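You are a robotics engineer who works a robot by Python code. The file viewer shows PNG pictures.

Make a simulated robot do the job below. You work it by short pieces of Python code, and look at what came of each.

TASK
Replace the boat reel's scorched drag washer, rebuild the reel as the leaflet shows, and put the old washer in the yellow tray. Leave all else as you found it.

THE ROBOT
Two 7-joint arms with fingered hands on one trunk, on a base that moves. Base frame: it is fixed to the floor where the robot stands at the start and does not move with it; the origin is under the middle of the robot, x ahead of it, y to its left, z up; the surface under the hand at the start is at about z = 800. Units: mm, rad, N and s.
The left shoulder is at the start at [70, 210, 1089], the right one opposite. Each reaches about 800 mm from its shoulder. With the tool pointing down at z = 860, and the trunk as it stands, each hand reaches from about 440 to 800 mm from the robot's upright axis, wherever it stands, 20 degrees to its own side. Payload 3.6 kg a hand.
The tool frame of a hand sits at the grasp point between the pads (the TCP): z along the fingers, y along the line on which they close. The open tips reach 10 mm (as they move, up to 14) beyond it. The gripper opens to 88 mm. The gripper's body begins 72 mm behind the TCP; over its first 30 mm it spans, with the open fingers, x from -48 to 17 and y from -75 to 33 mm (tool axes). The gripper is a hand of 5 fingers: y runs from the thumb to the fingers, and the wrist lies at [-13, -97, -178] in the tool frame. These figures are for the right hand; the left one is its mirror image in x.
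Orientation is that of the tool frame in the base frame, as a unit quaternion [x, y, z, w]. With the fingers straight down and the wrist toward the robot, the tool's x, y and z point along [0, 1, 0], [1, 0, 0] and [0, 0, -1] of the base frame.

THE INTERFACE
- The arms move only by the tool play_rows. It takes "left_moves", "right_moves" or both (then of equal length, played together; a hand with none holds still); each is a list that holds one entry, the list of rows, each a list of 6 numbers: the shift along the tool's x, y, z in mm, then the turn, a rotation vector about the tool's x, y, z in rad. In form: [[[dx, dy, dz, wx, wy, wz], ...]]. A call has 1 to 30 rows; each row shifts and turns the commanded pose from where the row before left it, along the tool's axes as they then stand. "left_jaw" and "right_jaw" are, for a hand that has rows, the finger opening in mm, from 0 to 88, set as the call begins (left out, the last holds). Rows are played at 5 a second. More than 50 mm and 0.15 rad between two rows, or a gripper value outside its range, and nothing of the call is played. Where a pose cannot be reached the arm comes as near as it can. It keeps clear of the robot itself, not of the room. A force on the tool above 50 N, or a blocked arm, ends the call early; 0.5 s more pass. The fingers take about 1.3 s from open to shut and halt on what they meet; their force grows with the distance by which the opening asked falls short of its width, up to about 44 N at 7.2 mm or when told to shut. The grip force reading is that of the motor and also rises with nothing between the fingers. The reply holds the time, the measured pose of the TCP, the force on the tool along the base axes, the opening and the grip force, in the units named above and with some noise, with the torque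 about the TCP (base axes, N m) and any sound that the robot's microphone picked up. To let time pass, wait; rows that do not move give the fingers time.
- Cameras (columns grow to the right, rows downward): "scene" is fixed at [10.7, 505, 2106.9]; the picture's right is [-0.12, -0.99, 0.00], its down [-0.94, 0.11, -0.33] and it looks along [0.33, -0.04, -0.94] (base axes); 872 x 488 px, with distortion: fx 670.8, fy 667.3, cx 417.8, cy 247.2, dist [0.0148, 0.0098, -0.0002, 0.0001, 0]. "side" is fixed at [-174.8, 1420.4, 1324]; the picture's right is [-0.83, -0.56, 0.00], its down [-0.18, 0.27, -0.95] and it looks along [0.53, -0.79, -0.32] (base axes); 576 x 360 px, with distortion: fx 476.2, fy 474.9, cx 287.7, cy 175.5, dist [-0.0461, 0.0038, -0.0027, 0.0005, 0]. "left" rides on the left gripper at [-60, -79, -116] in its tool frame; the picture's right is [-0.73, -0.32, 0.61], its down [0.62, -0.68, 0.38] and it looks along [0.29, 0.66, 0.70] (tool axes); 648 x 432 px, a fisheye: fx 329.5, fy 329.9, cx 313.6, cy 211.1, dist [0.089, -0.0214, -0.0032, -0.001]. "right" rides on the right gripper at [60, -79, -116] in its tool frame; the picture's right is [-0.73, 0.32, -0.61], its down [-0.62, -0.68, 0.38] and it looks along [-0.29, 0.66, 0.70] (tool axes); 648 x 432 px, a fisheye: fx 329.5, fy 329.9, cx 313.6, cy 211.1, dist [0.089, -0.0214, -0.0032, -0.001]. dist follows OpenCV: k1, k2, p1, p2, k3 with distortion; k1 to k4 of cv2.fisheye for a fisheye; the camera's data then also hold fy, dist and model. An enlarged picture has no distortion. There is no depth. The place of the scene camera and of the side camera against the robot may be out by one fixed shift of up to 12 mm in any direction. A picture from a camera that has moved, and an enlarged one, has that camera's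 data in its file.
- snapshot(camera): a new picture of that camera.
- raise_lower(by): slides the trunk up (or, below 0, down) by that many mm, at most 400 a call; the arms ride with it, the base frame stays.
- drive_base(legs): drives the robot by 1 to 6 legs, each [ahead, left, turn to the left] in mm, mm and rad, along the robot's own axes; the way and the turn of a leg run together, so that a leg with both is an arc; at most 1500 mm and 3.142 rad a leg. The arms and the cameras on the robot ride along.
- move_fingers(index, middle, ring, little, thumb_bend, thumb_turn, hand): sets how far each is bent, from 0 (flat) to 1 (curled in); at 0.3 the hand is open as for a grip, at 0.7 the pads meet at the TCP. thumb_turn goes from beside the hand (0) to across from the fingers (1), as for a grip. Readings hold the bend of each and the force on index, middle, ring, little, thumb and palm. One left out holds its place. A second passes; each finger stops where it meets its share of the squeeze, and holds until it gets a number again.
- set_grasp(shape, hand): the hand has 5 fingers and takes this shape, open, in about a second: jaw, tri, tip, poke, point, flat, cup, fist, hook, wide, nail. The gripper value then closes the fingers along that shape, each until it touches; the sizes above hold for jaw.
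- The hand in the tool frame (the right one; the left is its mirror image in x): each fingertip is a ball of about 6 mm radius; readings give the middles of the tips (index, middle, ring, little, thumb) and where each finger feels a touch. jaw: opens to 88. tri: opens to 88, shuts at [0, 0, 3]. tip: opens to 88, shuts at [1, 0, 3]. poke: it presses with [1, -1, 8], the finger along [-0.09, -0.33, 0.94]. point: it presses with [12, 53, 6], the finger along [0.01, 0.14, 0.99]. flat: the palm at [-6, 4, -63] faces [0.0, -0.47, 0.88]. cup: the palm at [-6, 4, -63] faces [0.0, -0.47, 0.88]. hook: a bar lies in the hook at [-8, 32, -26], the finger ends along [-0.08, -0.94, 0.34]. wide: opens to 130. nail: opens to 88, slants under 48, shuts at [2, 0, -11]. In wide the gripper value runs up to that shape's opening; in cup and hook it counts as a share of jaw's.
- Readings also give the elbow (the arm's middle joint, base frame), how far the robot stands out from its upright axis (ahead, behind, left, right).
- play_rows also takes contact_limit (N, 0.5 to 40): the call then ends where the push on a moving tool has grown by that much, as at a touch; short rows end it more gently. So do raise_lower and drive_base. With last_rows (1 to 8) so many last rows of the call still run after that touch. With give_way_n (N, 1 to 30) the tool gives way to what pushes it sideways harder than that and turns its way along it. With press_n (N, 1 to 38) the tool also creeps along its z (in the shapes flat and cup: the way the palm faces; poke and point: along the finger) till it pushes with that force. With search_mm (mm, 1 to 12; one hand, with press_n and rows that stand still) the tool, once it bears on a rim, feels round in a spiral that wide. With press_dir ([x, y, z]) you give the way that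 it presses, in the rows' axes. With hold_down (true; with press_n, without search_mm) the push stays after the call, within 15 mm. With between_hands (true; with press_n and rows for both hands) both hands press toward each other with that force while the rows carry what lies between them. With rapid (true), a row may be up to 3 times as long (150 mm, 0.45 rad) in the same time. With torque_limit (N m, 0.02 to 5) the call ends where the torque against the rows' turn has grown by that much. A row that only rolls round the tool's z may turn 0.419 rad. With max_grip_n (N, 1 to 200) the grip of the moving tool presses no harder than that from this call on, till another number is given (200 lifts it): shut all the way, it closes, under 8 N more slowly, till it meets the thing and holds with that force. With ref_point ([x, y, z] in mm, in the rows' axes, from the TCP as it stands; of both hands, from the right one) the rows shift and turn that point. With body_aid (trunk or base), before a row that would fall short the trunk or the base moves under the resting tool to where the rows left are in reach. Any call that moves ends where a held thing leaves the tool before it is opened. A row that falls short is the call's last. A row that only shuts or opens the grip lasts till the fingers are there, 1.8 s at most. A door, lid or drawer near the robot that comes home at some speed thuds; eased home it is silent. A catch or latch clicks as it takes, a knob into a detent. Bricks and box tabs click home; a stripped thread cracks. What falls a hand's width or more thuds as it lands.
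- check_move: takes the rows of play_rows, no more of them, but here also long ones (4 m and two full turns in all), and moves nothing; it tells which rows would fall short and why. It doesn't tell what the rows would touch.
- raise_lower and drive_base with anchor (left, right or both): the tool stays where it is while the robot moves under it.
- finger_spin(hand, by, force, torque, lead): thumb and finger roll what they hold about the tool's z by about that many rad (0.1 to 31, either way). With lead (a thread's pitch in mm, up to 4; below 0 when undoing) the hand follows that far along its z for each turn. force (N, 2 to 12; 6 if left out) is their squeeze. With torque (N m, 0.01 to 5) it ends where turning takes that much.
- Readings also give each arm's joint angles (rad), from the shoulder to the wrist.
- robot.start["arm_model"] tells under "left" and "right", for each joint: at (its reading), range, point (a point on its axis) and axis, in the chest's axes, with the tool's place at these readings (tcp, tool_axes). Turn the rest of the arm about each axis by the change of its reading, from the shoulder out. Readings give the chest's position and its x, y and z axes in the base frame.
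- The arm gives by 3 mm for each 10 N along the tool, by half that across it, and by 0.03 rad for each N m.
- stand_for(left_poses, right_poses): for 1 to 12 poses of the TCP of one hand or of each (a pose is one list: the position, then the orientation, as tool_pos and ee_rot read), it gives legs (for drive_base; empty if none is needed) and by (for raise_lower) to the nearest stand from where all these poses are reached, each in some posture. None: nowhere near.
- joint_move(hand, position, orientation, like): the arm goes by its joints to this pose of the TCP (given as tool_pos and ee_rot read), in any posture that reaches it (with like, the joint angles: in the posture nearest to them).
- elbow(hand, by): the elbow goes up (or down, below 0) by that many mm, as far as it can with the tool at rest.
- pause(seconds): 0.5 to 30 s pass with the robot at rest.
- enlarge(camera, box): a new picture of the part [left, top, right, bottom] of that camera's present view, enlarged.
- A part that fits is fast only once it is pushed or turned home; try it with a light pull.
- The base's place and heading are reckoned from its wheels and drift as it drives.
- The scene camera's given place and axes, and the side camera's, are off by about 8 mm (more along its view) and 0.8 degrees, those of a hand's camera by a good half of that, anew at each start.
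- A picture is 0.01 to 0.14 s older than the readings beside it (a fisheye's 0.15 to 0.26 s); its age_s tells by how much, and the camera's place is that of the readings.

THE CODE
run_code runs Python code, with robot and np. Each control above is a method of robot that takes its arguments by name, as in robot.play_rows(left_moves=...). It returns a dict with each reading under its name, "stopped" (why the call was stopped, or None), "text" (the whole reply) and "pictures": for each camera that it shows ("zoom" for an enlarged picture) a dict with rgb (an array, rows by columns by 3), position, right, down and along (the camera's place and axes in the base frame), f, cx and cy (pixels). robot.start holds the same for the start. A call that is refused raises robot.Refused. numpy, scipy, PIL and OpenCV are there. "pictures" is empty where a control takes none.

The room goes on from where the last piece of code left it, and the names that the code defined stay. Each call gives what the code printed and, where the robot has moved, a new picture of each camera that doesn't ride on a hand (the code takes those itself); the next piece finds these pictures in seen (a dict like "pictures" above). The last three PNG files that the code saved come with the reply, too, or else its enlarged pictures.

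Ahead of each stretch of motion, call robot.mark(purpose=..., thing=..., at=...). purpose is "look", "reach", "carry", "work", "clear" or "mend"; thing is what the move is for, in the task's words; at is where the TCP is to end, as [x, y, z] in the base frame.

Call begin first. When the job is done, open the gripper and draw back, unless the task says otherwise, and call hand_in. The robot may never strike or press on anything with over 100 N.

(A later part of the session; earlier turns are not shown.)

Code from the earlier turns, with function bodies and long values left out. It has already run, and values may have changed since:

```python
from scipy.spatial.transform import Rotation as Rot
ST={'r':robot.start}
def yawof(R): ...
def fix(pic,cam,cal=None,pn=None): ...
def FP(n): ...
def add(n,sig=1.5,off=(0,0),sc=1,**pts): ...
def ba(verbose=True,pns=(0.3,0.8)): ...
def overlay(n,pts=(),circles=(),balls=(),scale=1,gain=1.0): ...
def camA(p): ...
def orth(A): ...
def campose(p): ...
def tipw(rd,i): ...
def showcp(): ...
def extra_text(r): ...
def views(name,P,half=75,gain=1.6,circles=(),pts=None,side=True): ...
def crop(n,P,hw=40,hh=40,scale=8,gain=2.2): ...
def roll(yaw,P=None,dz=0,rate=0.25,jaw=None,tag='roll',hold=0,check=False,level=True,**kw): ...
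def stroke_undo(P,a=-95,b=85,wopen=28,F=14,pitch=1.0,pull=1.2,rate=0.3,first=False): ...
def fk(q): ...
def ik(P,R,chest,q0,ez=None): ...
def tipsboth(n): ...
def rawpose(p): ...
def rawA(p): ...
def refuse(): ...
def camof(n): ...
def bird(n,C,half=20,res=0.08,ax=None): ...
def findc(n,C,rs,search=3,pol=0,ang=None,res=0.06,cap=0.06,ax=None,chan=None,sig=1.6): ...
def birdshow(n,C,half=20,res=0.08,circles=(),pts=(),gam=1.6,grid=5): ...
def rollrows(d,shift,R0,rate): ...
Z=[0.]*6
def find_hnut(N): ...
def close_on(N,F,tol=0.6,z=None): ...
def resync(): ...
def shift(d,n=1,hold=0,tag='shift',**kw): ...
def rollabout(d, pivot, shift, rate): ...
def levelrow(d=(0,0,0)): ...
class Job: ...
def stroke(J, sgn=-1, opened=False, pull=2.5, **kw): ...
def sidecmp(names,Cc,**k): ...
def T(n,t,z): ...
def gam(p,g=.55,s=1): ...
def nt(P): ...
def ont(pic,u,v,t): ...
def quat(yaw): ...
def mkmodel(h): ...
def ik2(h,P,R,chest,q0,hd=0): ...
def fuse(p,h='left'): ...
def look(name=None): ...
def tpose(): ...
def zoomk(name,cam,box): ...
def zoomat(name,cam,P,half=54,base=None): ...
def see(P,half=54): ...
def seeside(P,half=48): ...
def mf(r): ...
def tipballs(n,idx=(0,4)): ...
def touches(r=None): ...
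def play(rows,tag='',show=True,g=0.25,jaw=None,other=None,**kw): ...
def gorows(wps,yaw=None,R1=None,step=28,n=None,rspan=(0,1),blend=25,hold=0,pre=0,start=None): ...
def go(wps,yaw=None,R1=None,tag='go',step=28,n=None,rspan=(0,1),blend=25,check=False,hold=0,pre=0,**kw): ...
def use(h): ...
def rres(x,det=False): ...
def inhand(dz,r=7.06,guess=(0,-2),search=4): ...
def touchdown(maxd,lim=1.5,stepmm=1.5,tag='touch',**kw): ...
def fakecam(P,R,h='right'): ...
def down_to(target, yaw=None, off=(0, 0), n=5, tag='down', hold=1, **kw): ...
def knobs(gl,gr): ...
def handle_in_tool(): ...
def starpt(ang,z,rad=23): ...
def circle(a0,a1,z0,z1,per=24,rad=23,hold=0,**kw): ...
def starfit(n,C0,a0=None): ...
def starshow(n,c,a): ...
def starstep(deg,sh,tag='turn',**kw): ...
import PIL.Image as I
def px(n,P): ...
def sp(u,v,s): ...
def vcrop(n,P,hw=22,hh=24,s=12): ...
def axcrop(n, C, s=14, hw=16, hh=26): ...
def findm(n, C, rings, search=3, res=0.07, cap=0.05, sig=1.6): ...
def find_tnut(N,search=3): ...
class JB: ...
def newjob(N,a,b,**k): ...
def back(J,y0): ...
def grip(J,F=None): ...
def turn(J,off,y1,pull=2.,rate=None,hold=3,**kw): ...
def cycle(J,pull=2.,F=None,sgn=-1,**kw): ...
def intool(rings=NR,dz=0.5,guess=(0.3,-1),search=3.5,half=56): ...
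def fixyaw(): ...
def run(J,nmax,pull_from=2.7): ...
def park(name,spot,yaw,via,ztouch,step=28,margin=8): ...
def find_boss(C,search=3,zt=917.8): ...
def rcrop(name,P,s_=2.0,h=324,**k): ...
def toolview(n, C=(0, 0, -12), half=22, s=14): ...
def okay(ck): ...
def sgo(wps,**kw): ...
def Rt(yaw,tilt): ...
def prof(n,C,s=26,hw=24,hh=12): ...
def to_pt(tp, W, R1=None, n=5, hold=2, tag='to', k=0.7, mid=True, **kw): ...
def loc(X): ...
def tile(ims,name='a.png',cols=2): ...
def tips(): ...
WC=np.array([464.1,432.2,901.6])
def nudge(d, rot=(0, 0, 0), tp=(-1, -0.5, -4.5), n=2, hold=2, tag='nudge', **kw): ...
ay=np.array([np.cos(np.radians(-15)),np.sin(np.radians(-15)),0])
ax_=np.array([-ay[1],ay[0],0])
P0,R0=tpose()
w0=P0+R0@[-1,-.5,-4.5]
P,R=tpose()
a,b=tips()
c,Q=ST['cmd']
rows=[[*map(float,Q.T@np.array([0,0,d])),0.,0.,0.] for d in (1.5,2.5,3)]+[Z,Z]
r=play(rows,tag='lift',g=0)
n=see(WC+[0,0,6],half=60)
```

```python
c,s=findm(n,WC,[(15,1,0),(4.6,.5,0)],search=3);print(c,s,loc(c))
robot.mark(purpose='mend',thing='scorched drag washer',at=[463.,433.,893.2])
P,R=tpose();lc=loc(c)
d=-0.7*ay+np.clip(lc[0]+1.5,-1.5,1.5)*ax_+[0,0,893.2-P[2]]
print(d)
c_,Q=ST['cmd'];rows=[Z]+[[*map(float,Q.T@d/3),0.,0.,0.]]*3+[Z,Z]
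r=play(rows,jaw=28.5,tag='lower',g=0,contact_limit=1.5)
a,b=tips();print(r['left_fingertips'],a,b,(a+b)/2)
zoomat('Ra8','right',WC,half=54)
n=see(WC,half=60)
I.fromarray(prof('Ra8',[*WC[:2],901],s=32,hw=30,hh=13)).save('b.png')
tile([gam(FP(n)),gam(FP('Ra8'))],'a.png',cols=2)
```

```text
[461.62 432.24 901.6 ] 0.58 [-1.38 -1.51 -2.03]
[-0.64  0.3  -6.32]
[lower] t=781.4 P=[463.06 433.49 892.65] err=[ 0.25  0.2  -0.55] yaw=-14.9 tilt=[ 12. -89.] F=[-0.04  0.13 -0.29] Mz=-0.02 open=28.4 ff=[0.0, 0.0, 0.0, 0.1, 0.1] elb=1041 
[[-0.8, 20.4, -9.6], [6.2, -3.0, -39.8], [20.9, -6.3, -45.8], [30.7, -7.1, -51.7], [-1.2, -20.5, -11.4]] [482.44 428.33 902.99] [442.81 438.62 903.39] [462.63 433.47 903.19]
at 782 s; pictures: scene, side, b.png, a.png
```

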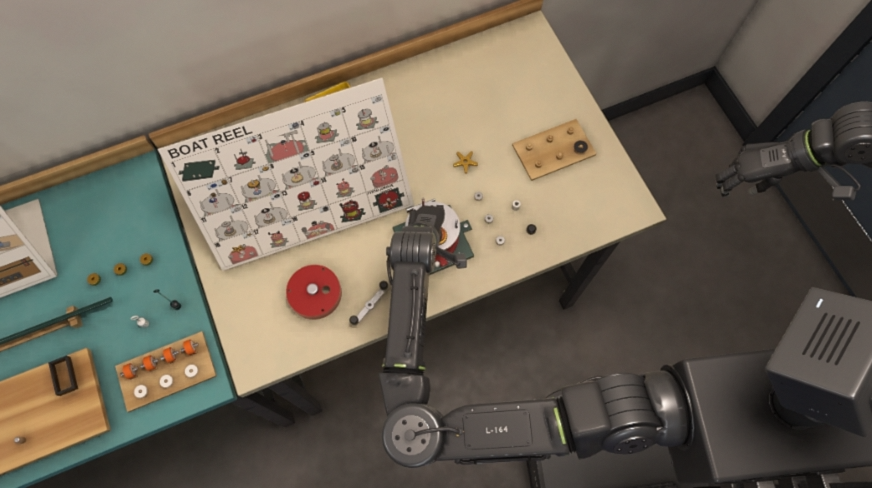

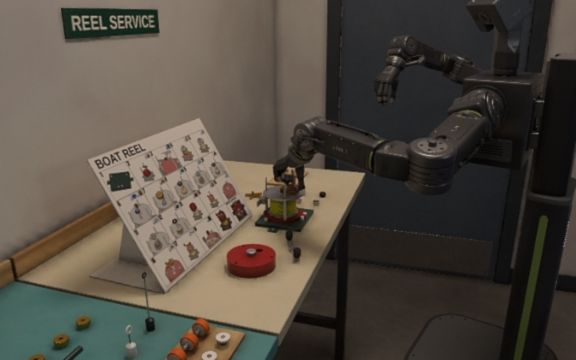

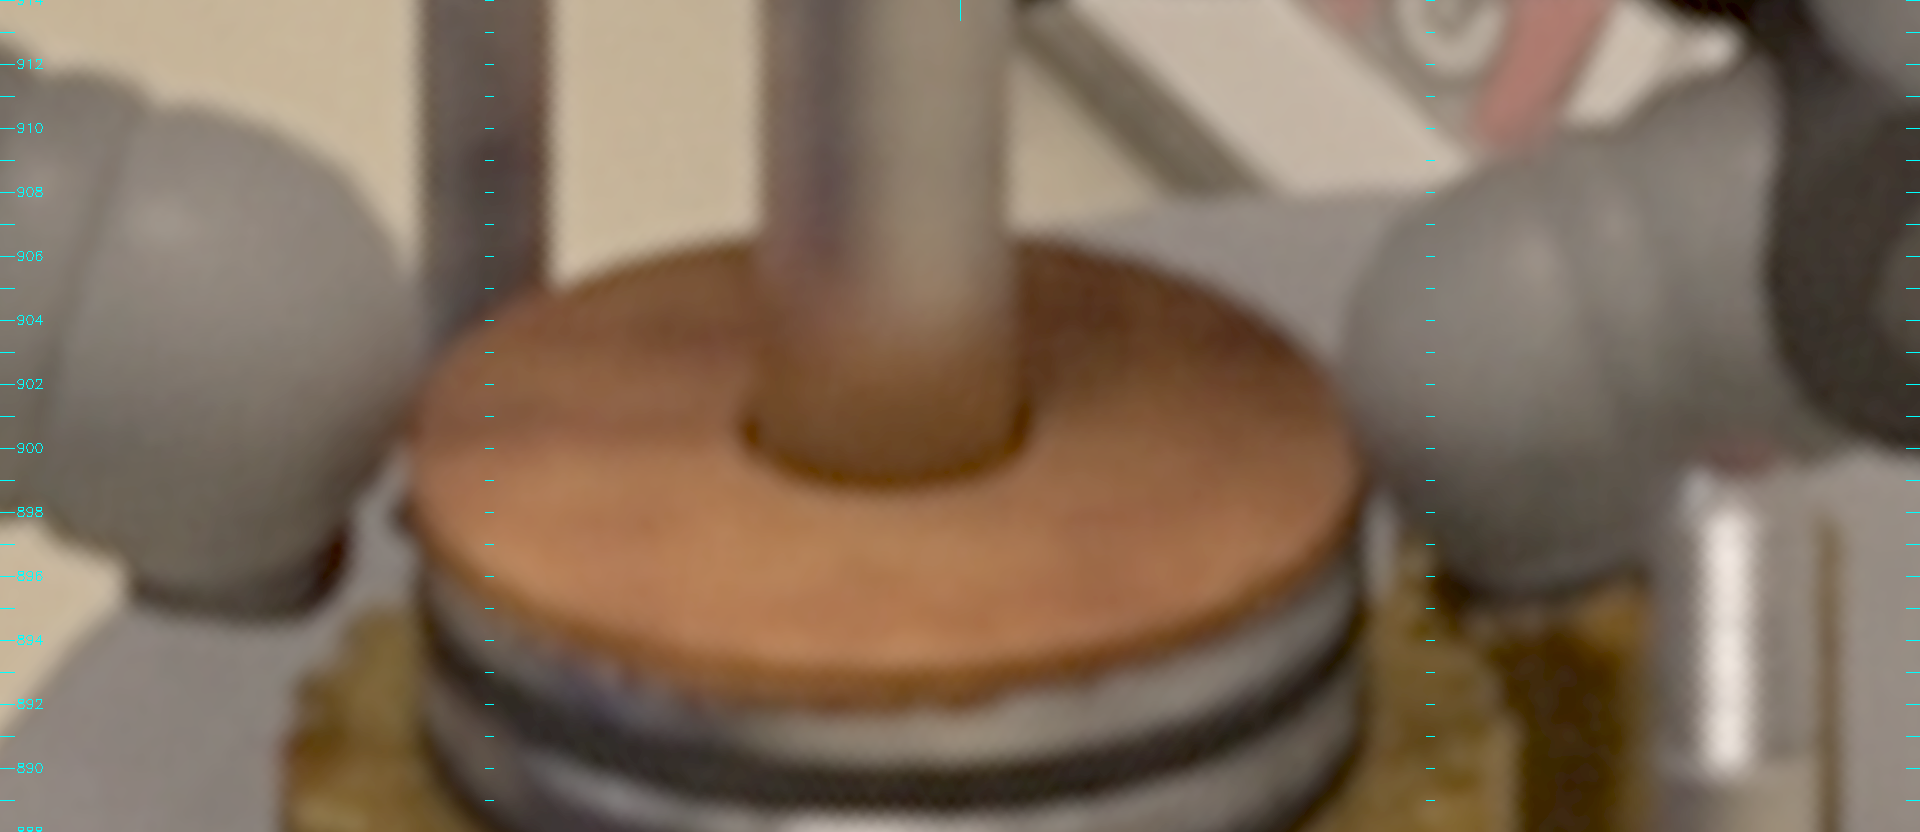

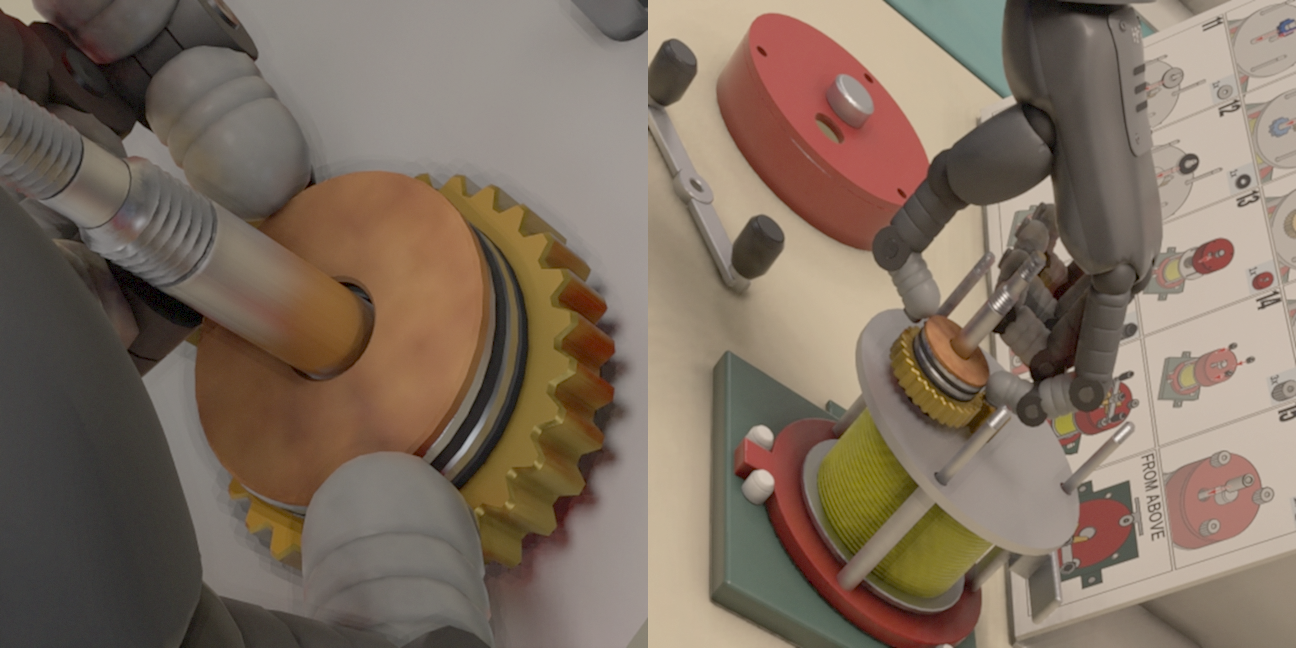

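```python
robot.mark(purpose='work',thing='scorched drag washer',at=[463.,433.5,892.7])
r=play([Z]*4,jaw=20,max_grip_n=2,tag='close',g=0)
print(r['left_fingertips'],touches(r),r['left_grip_force'])
zoomat('Ra9','right',WC,half=54)
n=see(WC,half=60)
I.fromarray(prof('Ra9',[*WC[:2],901],s=32,hw=30,hh=13)).save('b.png')
tile([gam(FP(n)),gam(FP('Ra9'))],'a.png',cols=2)
r=ST['r'];print(r['time_s'],r['left_opening'],r['left_finger forces'],touches(r),r['left_grip_force'],r['left_contact_force'])
```

```text
[close] t=783.4 P=[463.03 432.17 893.66] err=[ 0.22 -1.12  0.46] yaw=-15.0 tilt=[ 12. -88.] F=[0.   0.34 1.64] Mz=0.01 open=23.1 ff=[0.0, 0.1, 0.0, 0.0, 0.1] elb=1041 
[[-2.3, 16.6, -9.6], [7.1, -2.9, -42.5], [20.6, -4.4, -48.9], [31.4, -7.0, -54.8], [-1.2, -18.5, -10.8]] [None, None, None, None, None] 1.7
783.4 23.1 [0.0, 0.1, 0.0, 0.0, 0.1, 0.1] [None, None, None, None, None] 1.7 [-0.8, -0.6, 5.5]
at 784 s; pictures: scene, side, b.png, a.png
```

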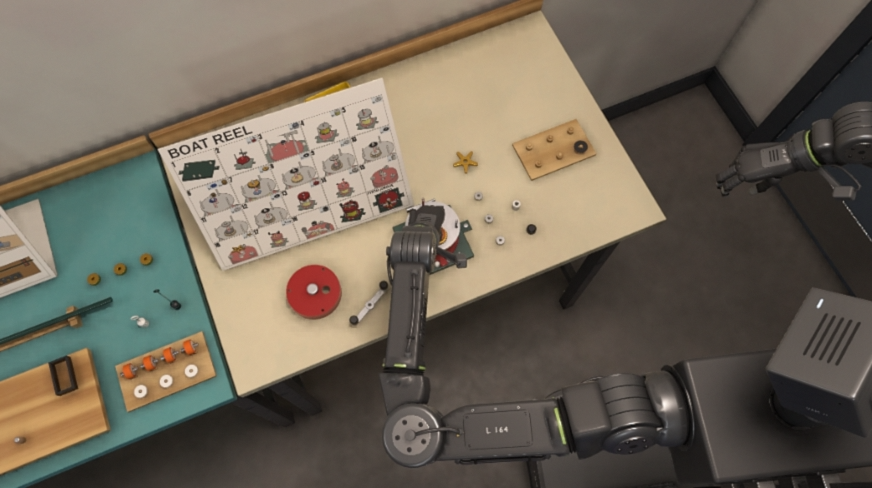

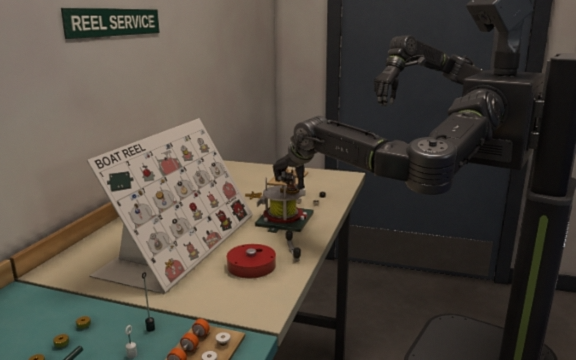

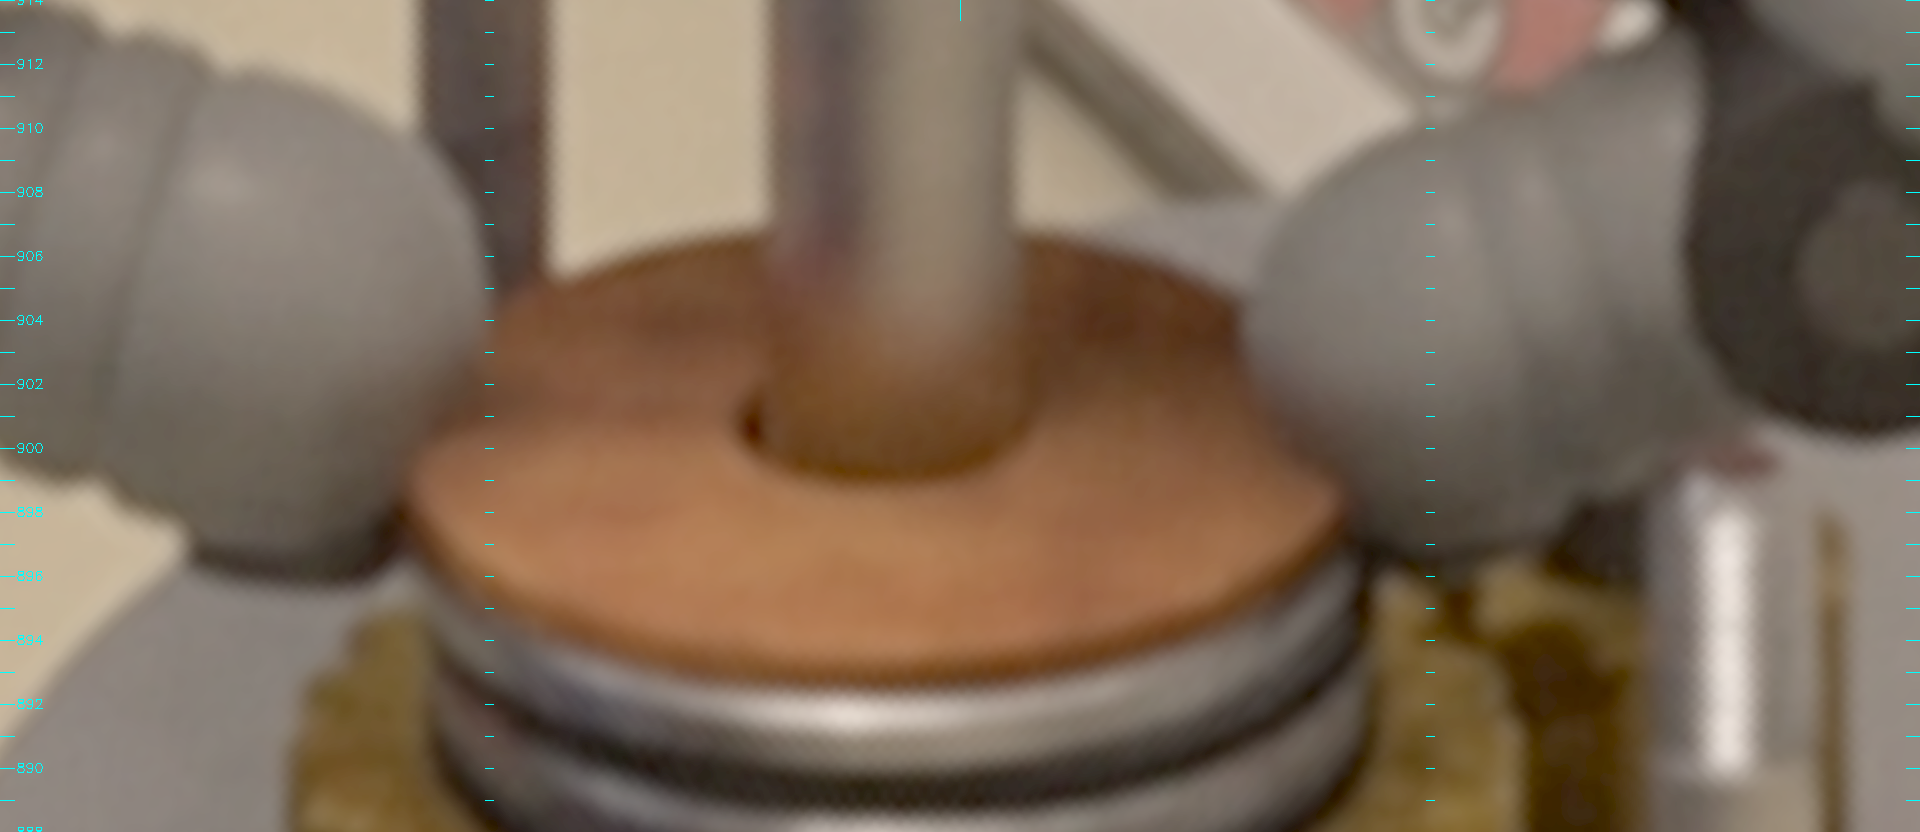

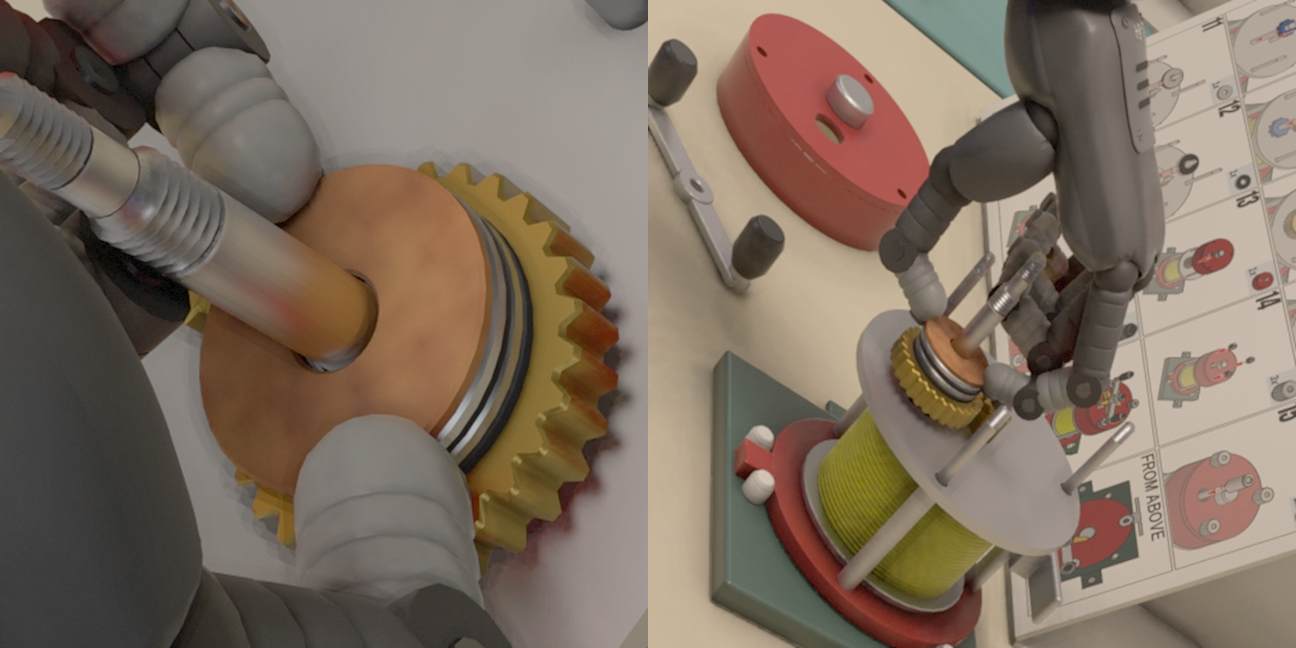

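```python
c,Q=ST['cmd']
rows=[[*map(float,Q.T@np.array([0,0,d])),0.,0.,0.] for d in (5,4)]+[Z,Z]
r=play(rows,tag='lift',g=0)
print(r['left_fingertips'],touches(r),r['left_grip_force'])
zoomat('Rb1','right',WC,half=54)
n=see(WC+[0,0,6],half=60)
I.fromarray(prof('Rb1',[*WC[:2],903],s=32,hw=30,hh=16)).save('b.png')
tile([gam(FP(n)),gam(FP('Rb1'))],'a.png',cols=2)
```

```text
[lift] t=784.8 P=[463.54 433.43 901.56] err=[ 0.73  0.14 -0.64] yaw=-14.8 tilt=[ 12. -87.] F=[-0.25 -0.19 -0.19] Mz=-0.02 open=20.0 ff=[0.1, 0.0, 0.0, 0.0, 0.1] elb=1041 ['stopped in row 4 (left hand): the held thing left the tool; the commanded pose is now the measured one']
[[-2.8, 15.9, -10.0], [6.9, -2.8, -40.1], [21.1, -6.4, -45.7], [29.6, -6.9, -52.4], [-0.9, -17.2, -10.7]] [None, None, None, None, None] 0.0
at 787 s; pictures: scene, side, b.png, a.png
```

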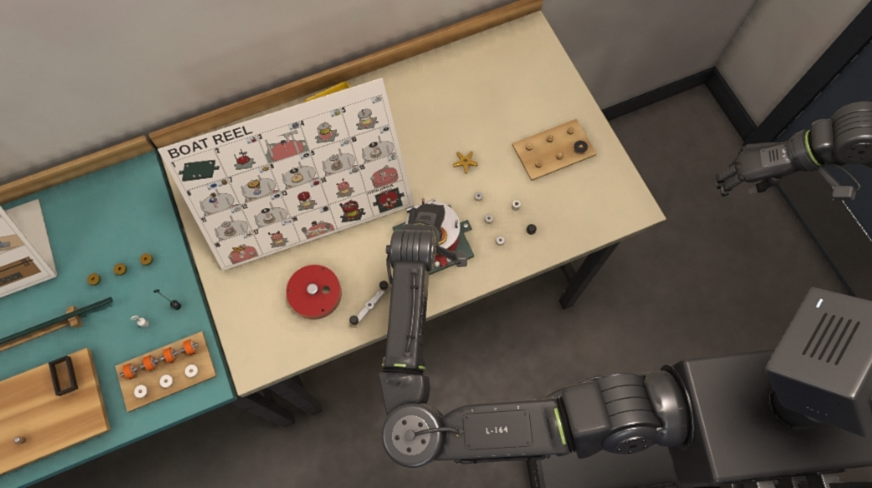

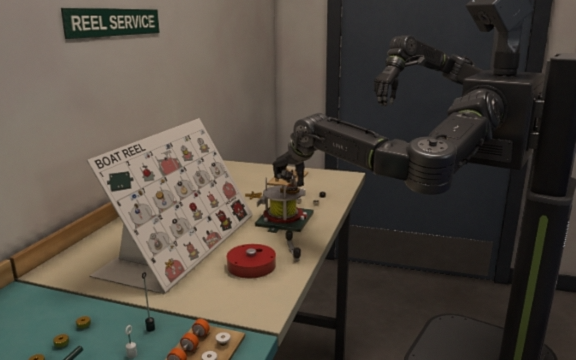

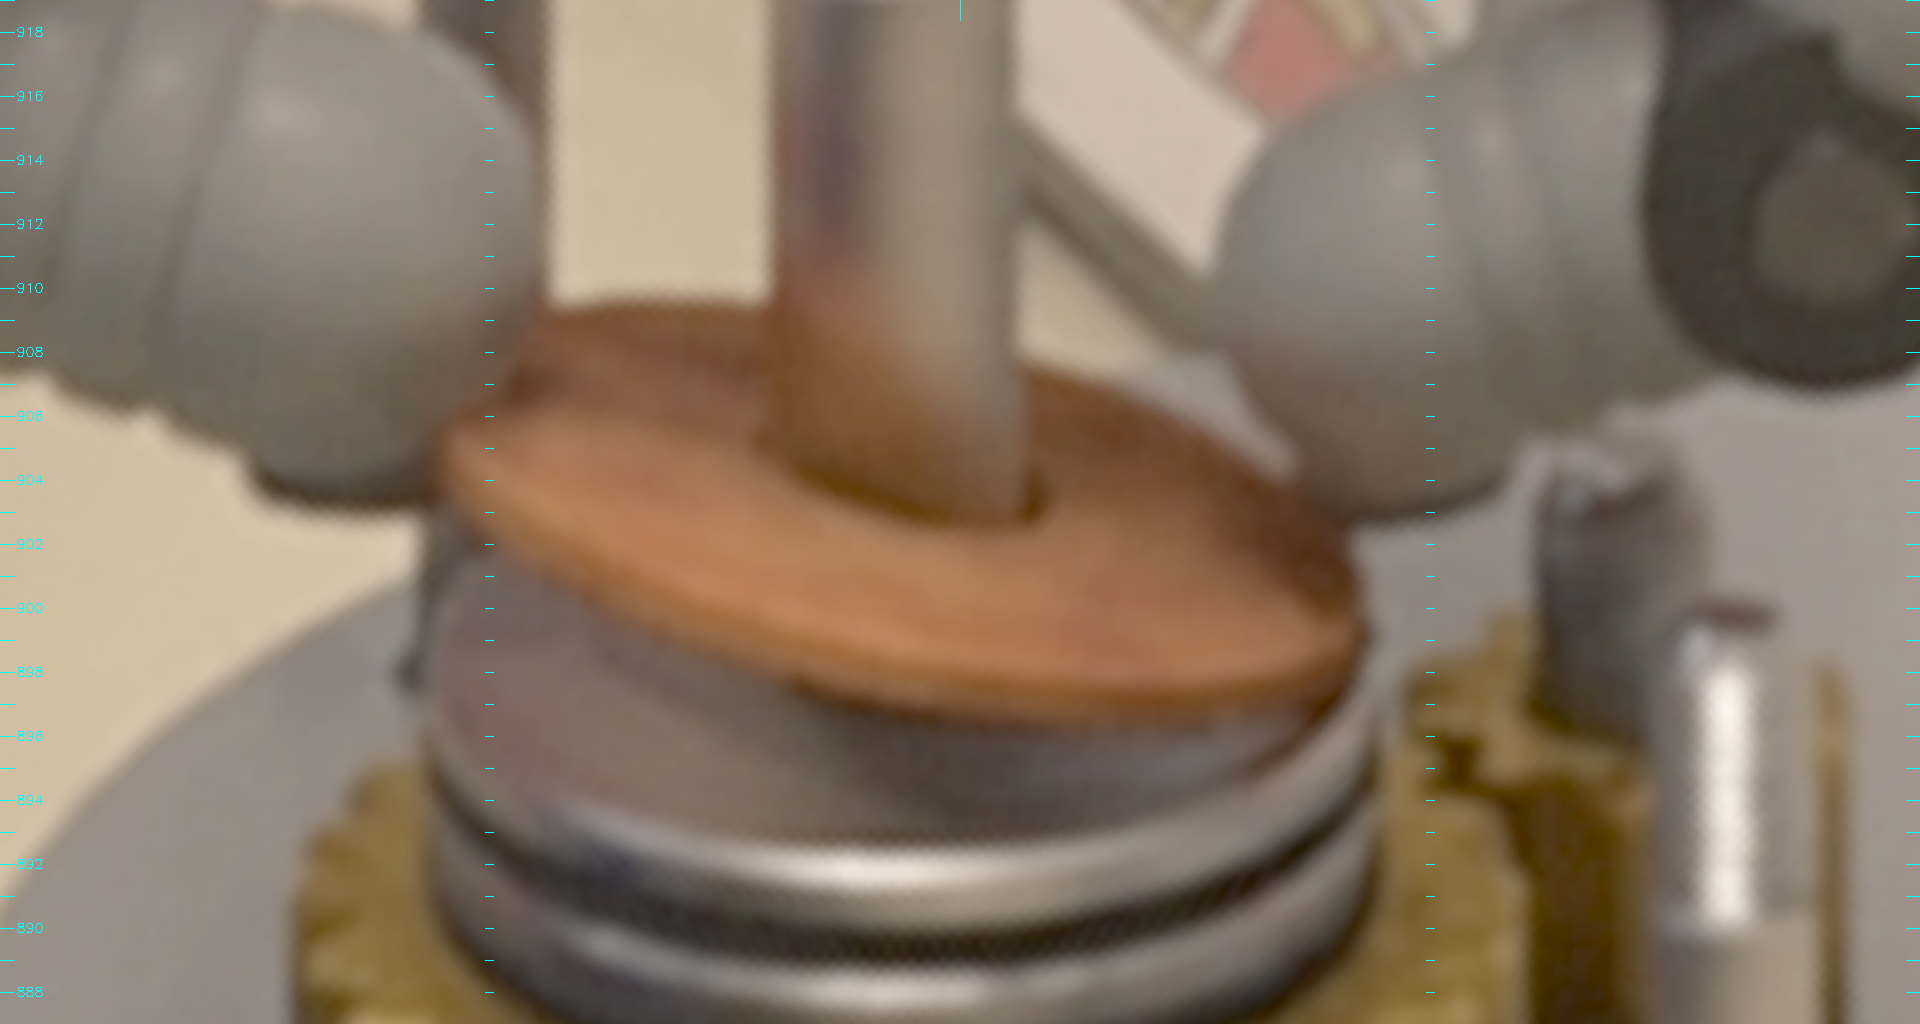

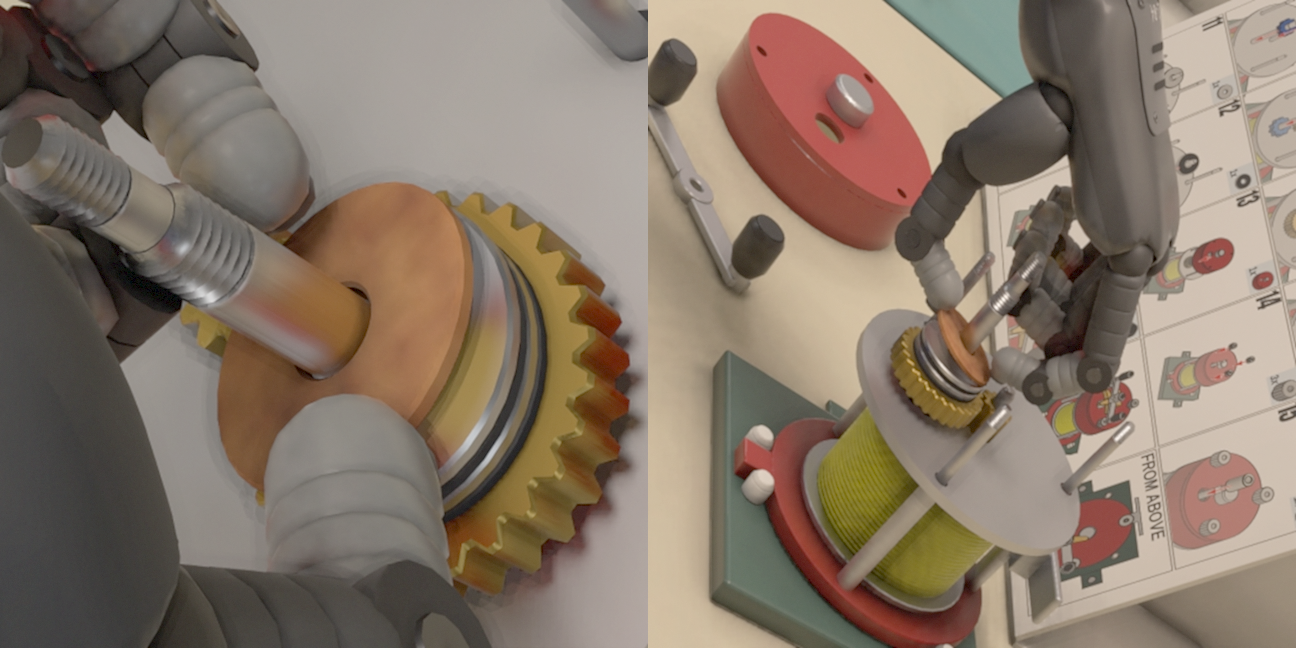

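```python
robot.mark(purpose='mend',thing='scorched drag washer',at=[463.5,433.2,894.4])
P,R=tpose()
d=np.array([0.2,-0.2,894.6-P[2]])
c_,Q=ST['cmd'];rows=[[*map(float,Q.T@np.array([0,0,-2.5])),0.,0.,0.]]*2
r=play(rows,tag='lower',g=0,show=False)
c_,Q=ST['cmd'];rows=[[*map(float,Q.T@(d+[0,0,5.])),0.,0.,0.]]+[Z,Z]
r=play(rows,jaw=28.5,tag='lower',g=0)
a,b=tips();print(r['left_fingertips'],a,b,(a+b)/2)
zoomat('Rb2','right',WC,half=54)
n=see(WC,half=60)
c,s=findm(n,WC-[1,0,0],[(15,1,0),(4.6,.5,0)],search=3);print(c,s,loc(c))
I.fromarray(prof('Rb2',[*WC[:2],901],s=32,hw=30,hh=13)).save('b.png')
tile([gam(FP(n)),gam(FP('Rb2'))],'a.png',cols=2)
```

```text
[lower] t=788.9 P=[463.77 432.28 893.27] err=[ 0.03 -0.95 -1.33] yaw=-14.9 tilt=[ 12. -88.] F=[-0.05  0.05  0.03] Mz=0.03 open=27.8 ff=[0.1, 0.0, 0.0, 0.0, 0.0] elb=1041 
[[-1.1, 19.5, -10.6], [6.6, -3.3, -38.9], [20.6, -6.2, -45.9], [29.6, -6.9, -52.4], [-1.0, -20.8, -11.0]] [482.19 427.14 904.59] [443.29 437.64 903.59] [462.74 432.39 904.09]
[462.26 432.13 901.6 ] 0.62 [-1.22 -1.13 -8.3 ]
at 789 s; pictures: scene, side, b.png, a.png
```

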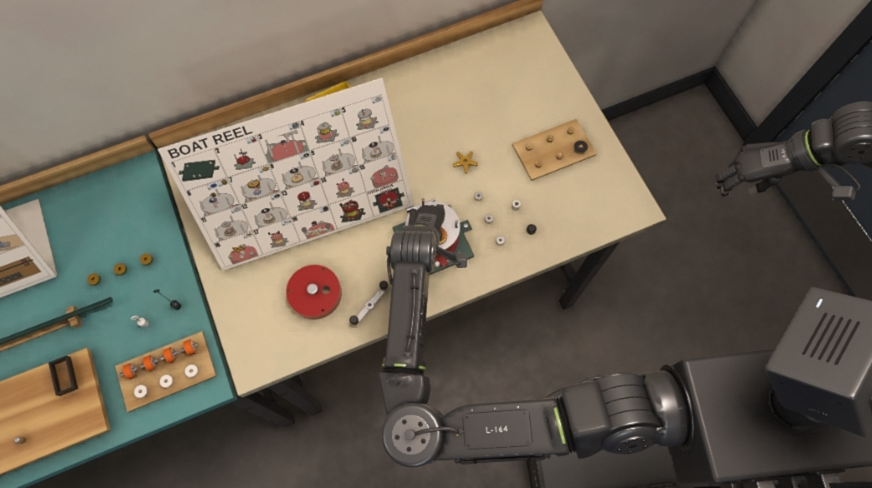

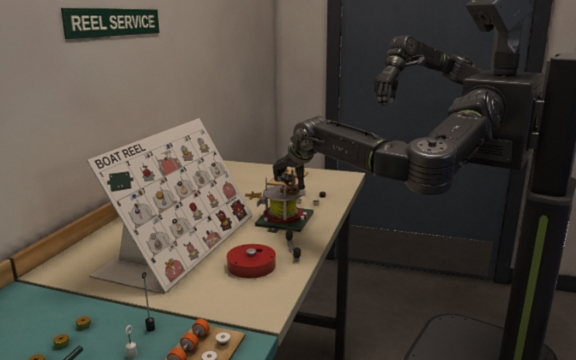

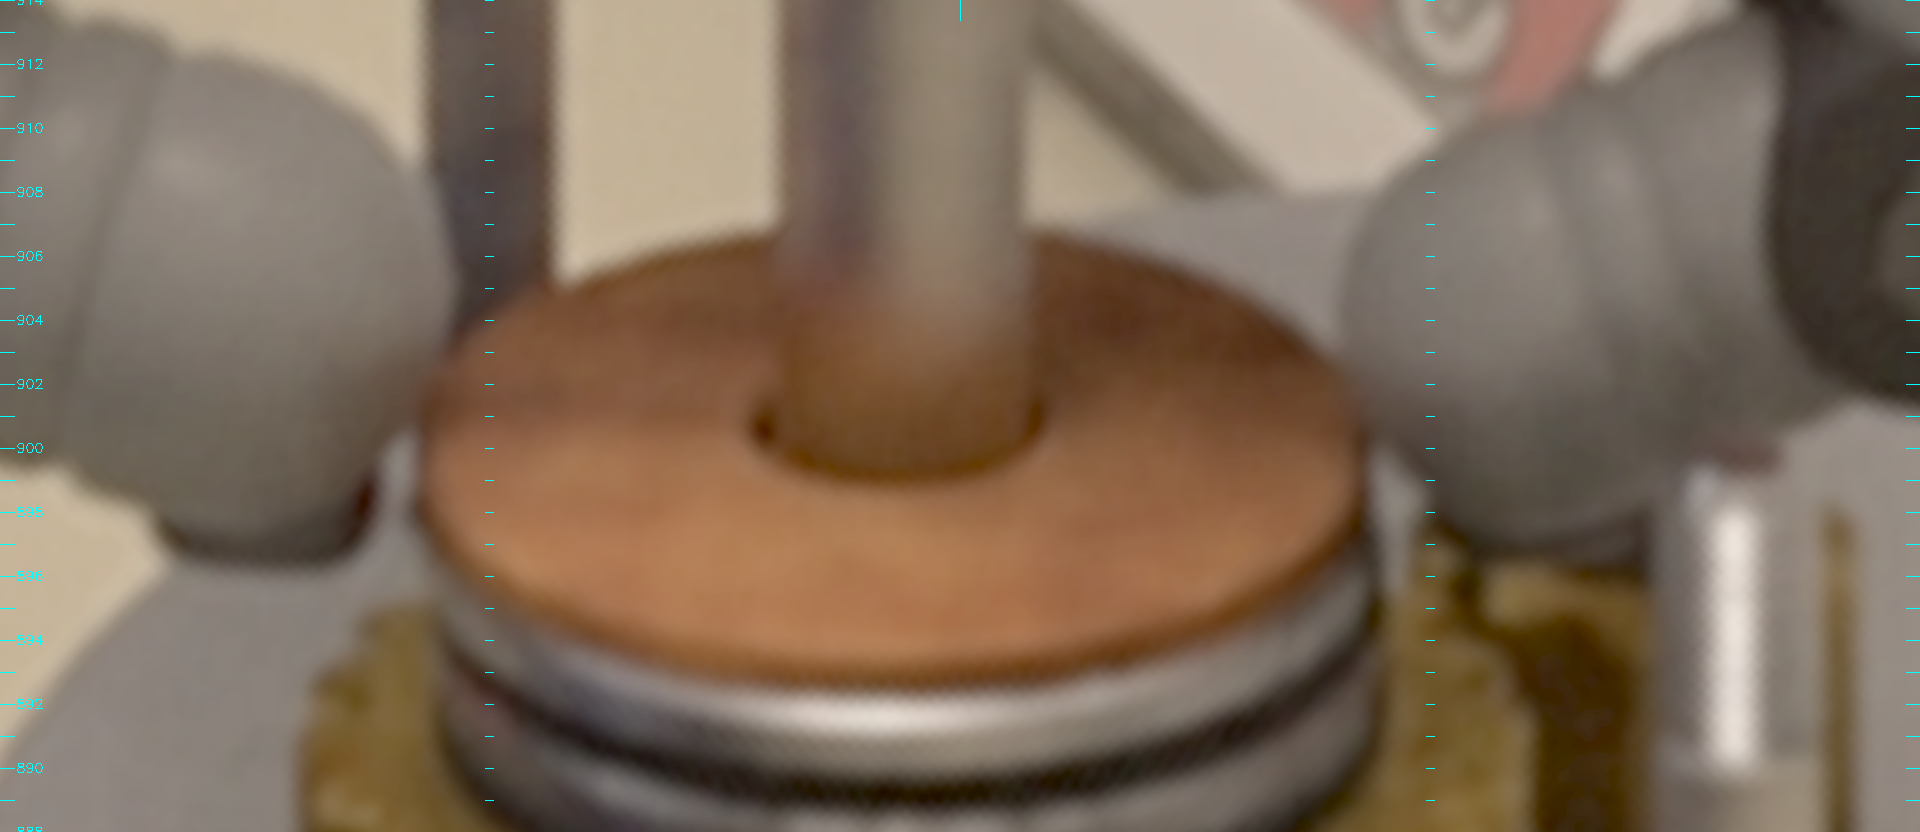

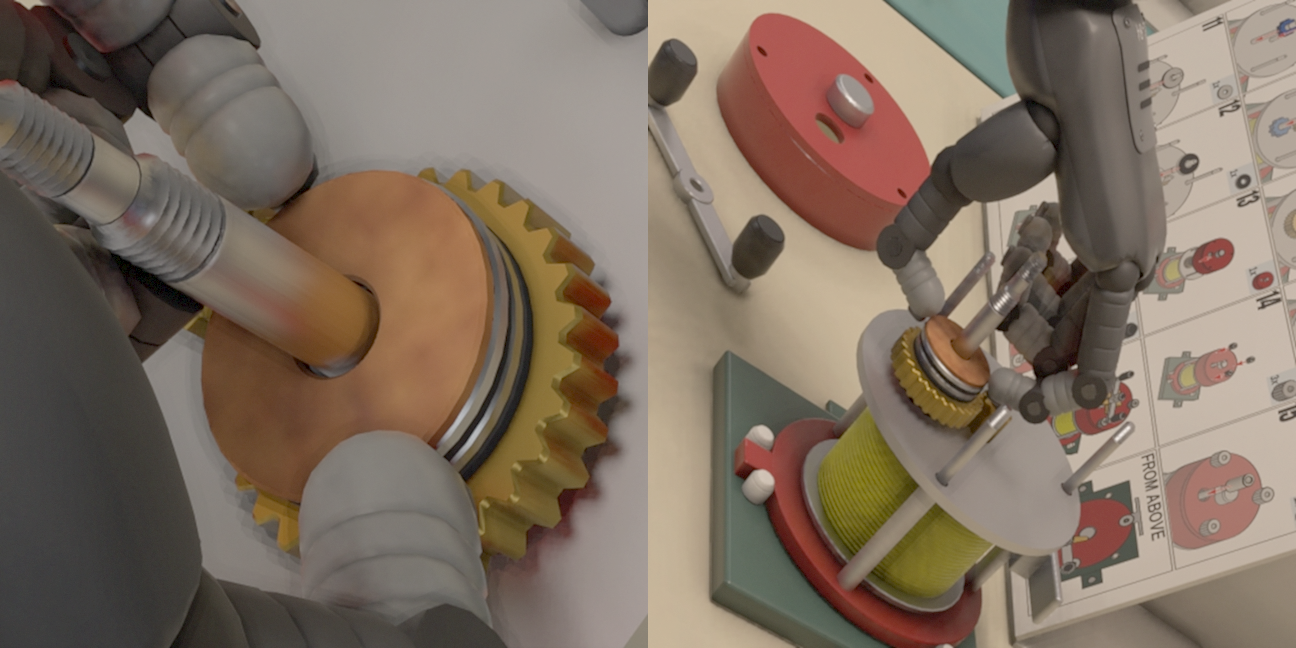

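```python
robot.mark(purpose='work',thing='scorched drag washer',at=[463.7,432.3,893.5])
r=play([Z]*3,jaw=22.5,max_grip_n=1,tag='close',g=0)
print(r['left_fingertips'],touches(r),r['left_grip_force'],r['left_contact_force'])
zoomat('Rb3','right',WC,half=54)
n=see(WC,half=60)
I.fromarray(prof('Rb3',[*WC[:2],901],s=32,hw=30,hh=13)).save('b.png')
tile([gam(FP(n)),gam(FP('Rb3'))],'a.png',cols=2)
```

```text
[close] t=790.4 P=[463.68 432.2  893.68] err=[-0.06 -1.04 -0.92] yaw=-14.9 tilt=[ 12. -88.] F=[-0.03  0.1   0.47] Mz=-0.02 open=24.5 ff=[0.0, 0.1, 0.1, 0.0, 0.1] elb=1041 
[[-1.0, 18.7, -9.7], [6.7, -3.7, -40.0], [20.2, -5.6, -47.4], [31.0, -7.0, -51.7], [-1.1, -19.3, -11.3]] [None, None, None, None, None] 1.1 [-0.2, 0.0, 0.5]
at 790 s; pictures: scene, side, b.png, a.png
```

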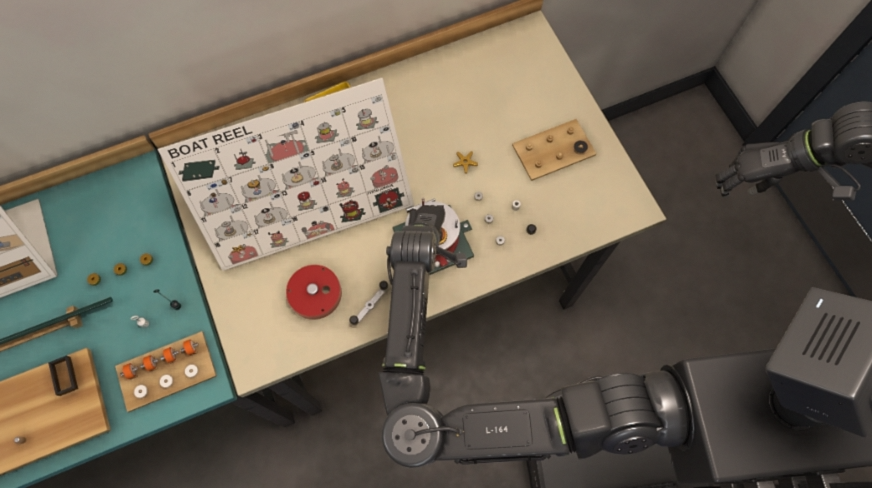

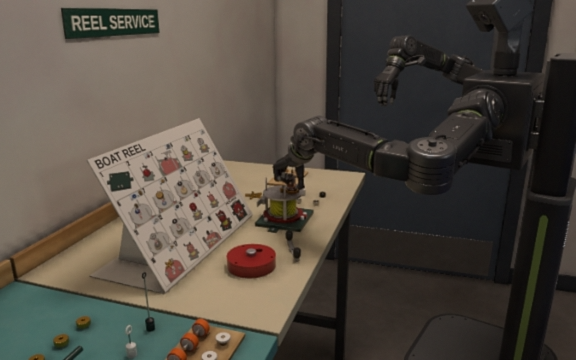

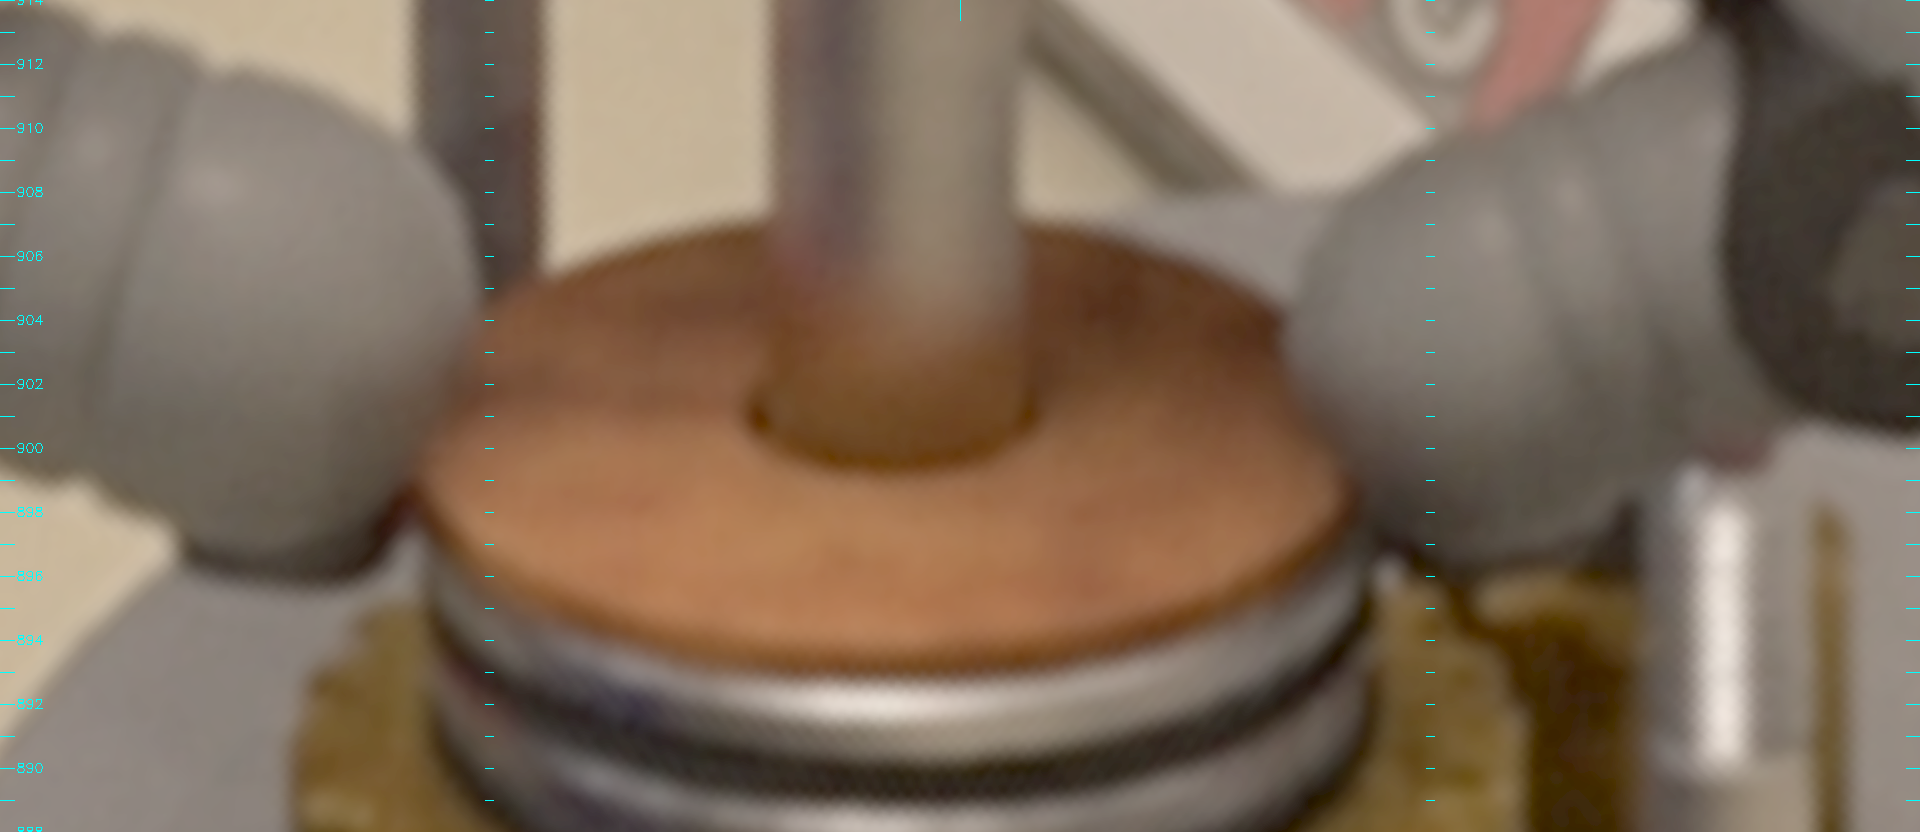

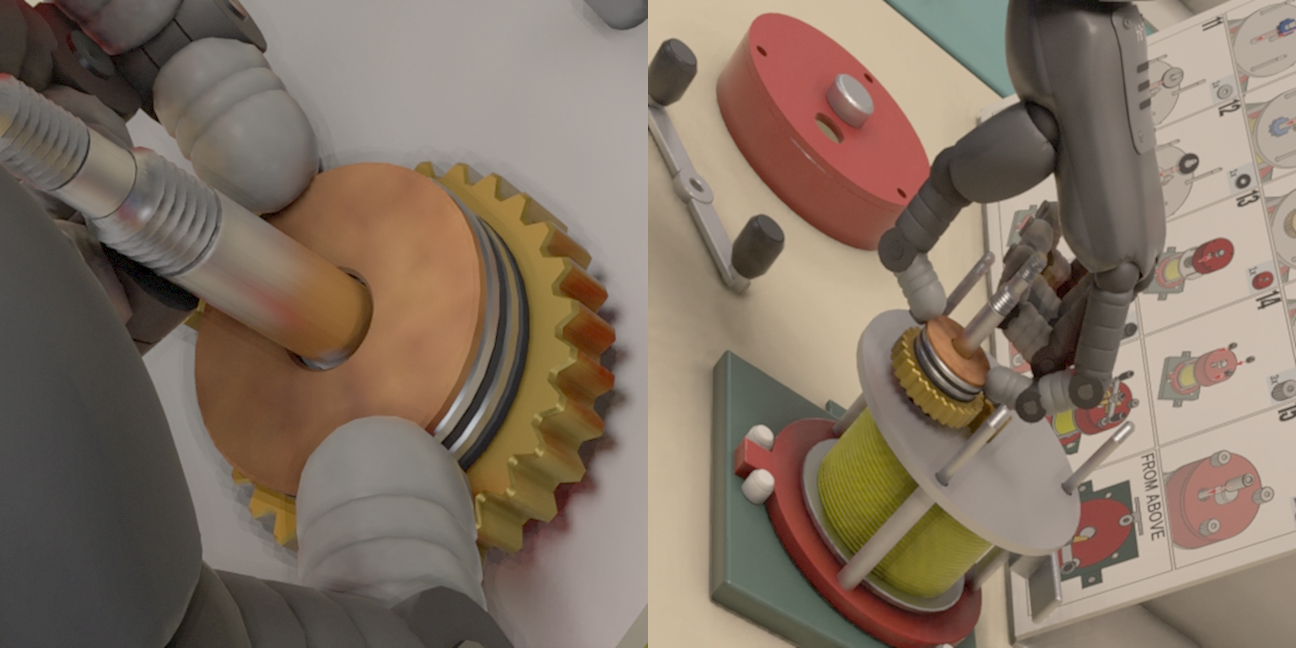

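```python
c,Q=ST['cmd']
rows=[[*map(float,Q.T@np.array([0,0,0.4])),0.,0.,0.]]*8+[Z]
r=play(rows,tag='lift',g=0)
print(r['left_fingertips'],touches(r),r['left_grip_force'],r['left_contact_force'])
zoomat('Rb4','right',WC,half=54)
n=see(WC,half=60)
I.fromarray(prof('Rb4',[*WC[:2],901],s=32,hw=30,hh=13)).save('b.png')
tile([gam(FP(n)),gam(FP('Rb4'))],'a.png',cols=2)
```

```text
[lift] t=792.3 P=[462.98 433.51 897.05] err=[-0.76  0.28 -0.75] yaw=-14.9 tilt=[ 11. -88.] F=[-1.   0.2 -0.3] Mz=0.0 open=23.5 ff=[0.0, 0.0, 0.0, 0.0, 0.1] elb=1041 
[[-1.8, 17.4, -11.6], [6.5, -3.0, -41.1], [21.2, -5.5, -48.7], [31.3, -7.2, -52.5], [-1.1, -18.5, -12.2]] [None, None, None, None, None] 1.1 [-1.0, 0.2, -0.3]
at 794 s; pictures: scene, side, b.png, a.png
```

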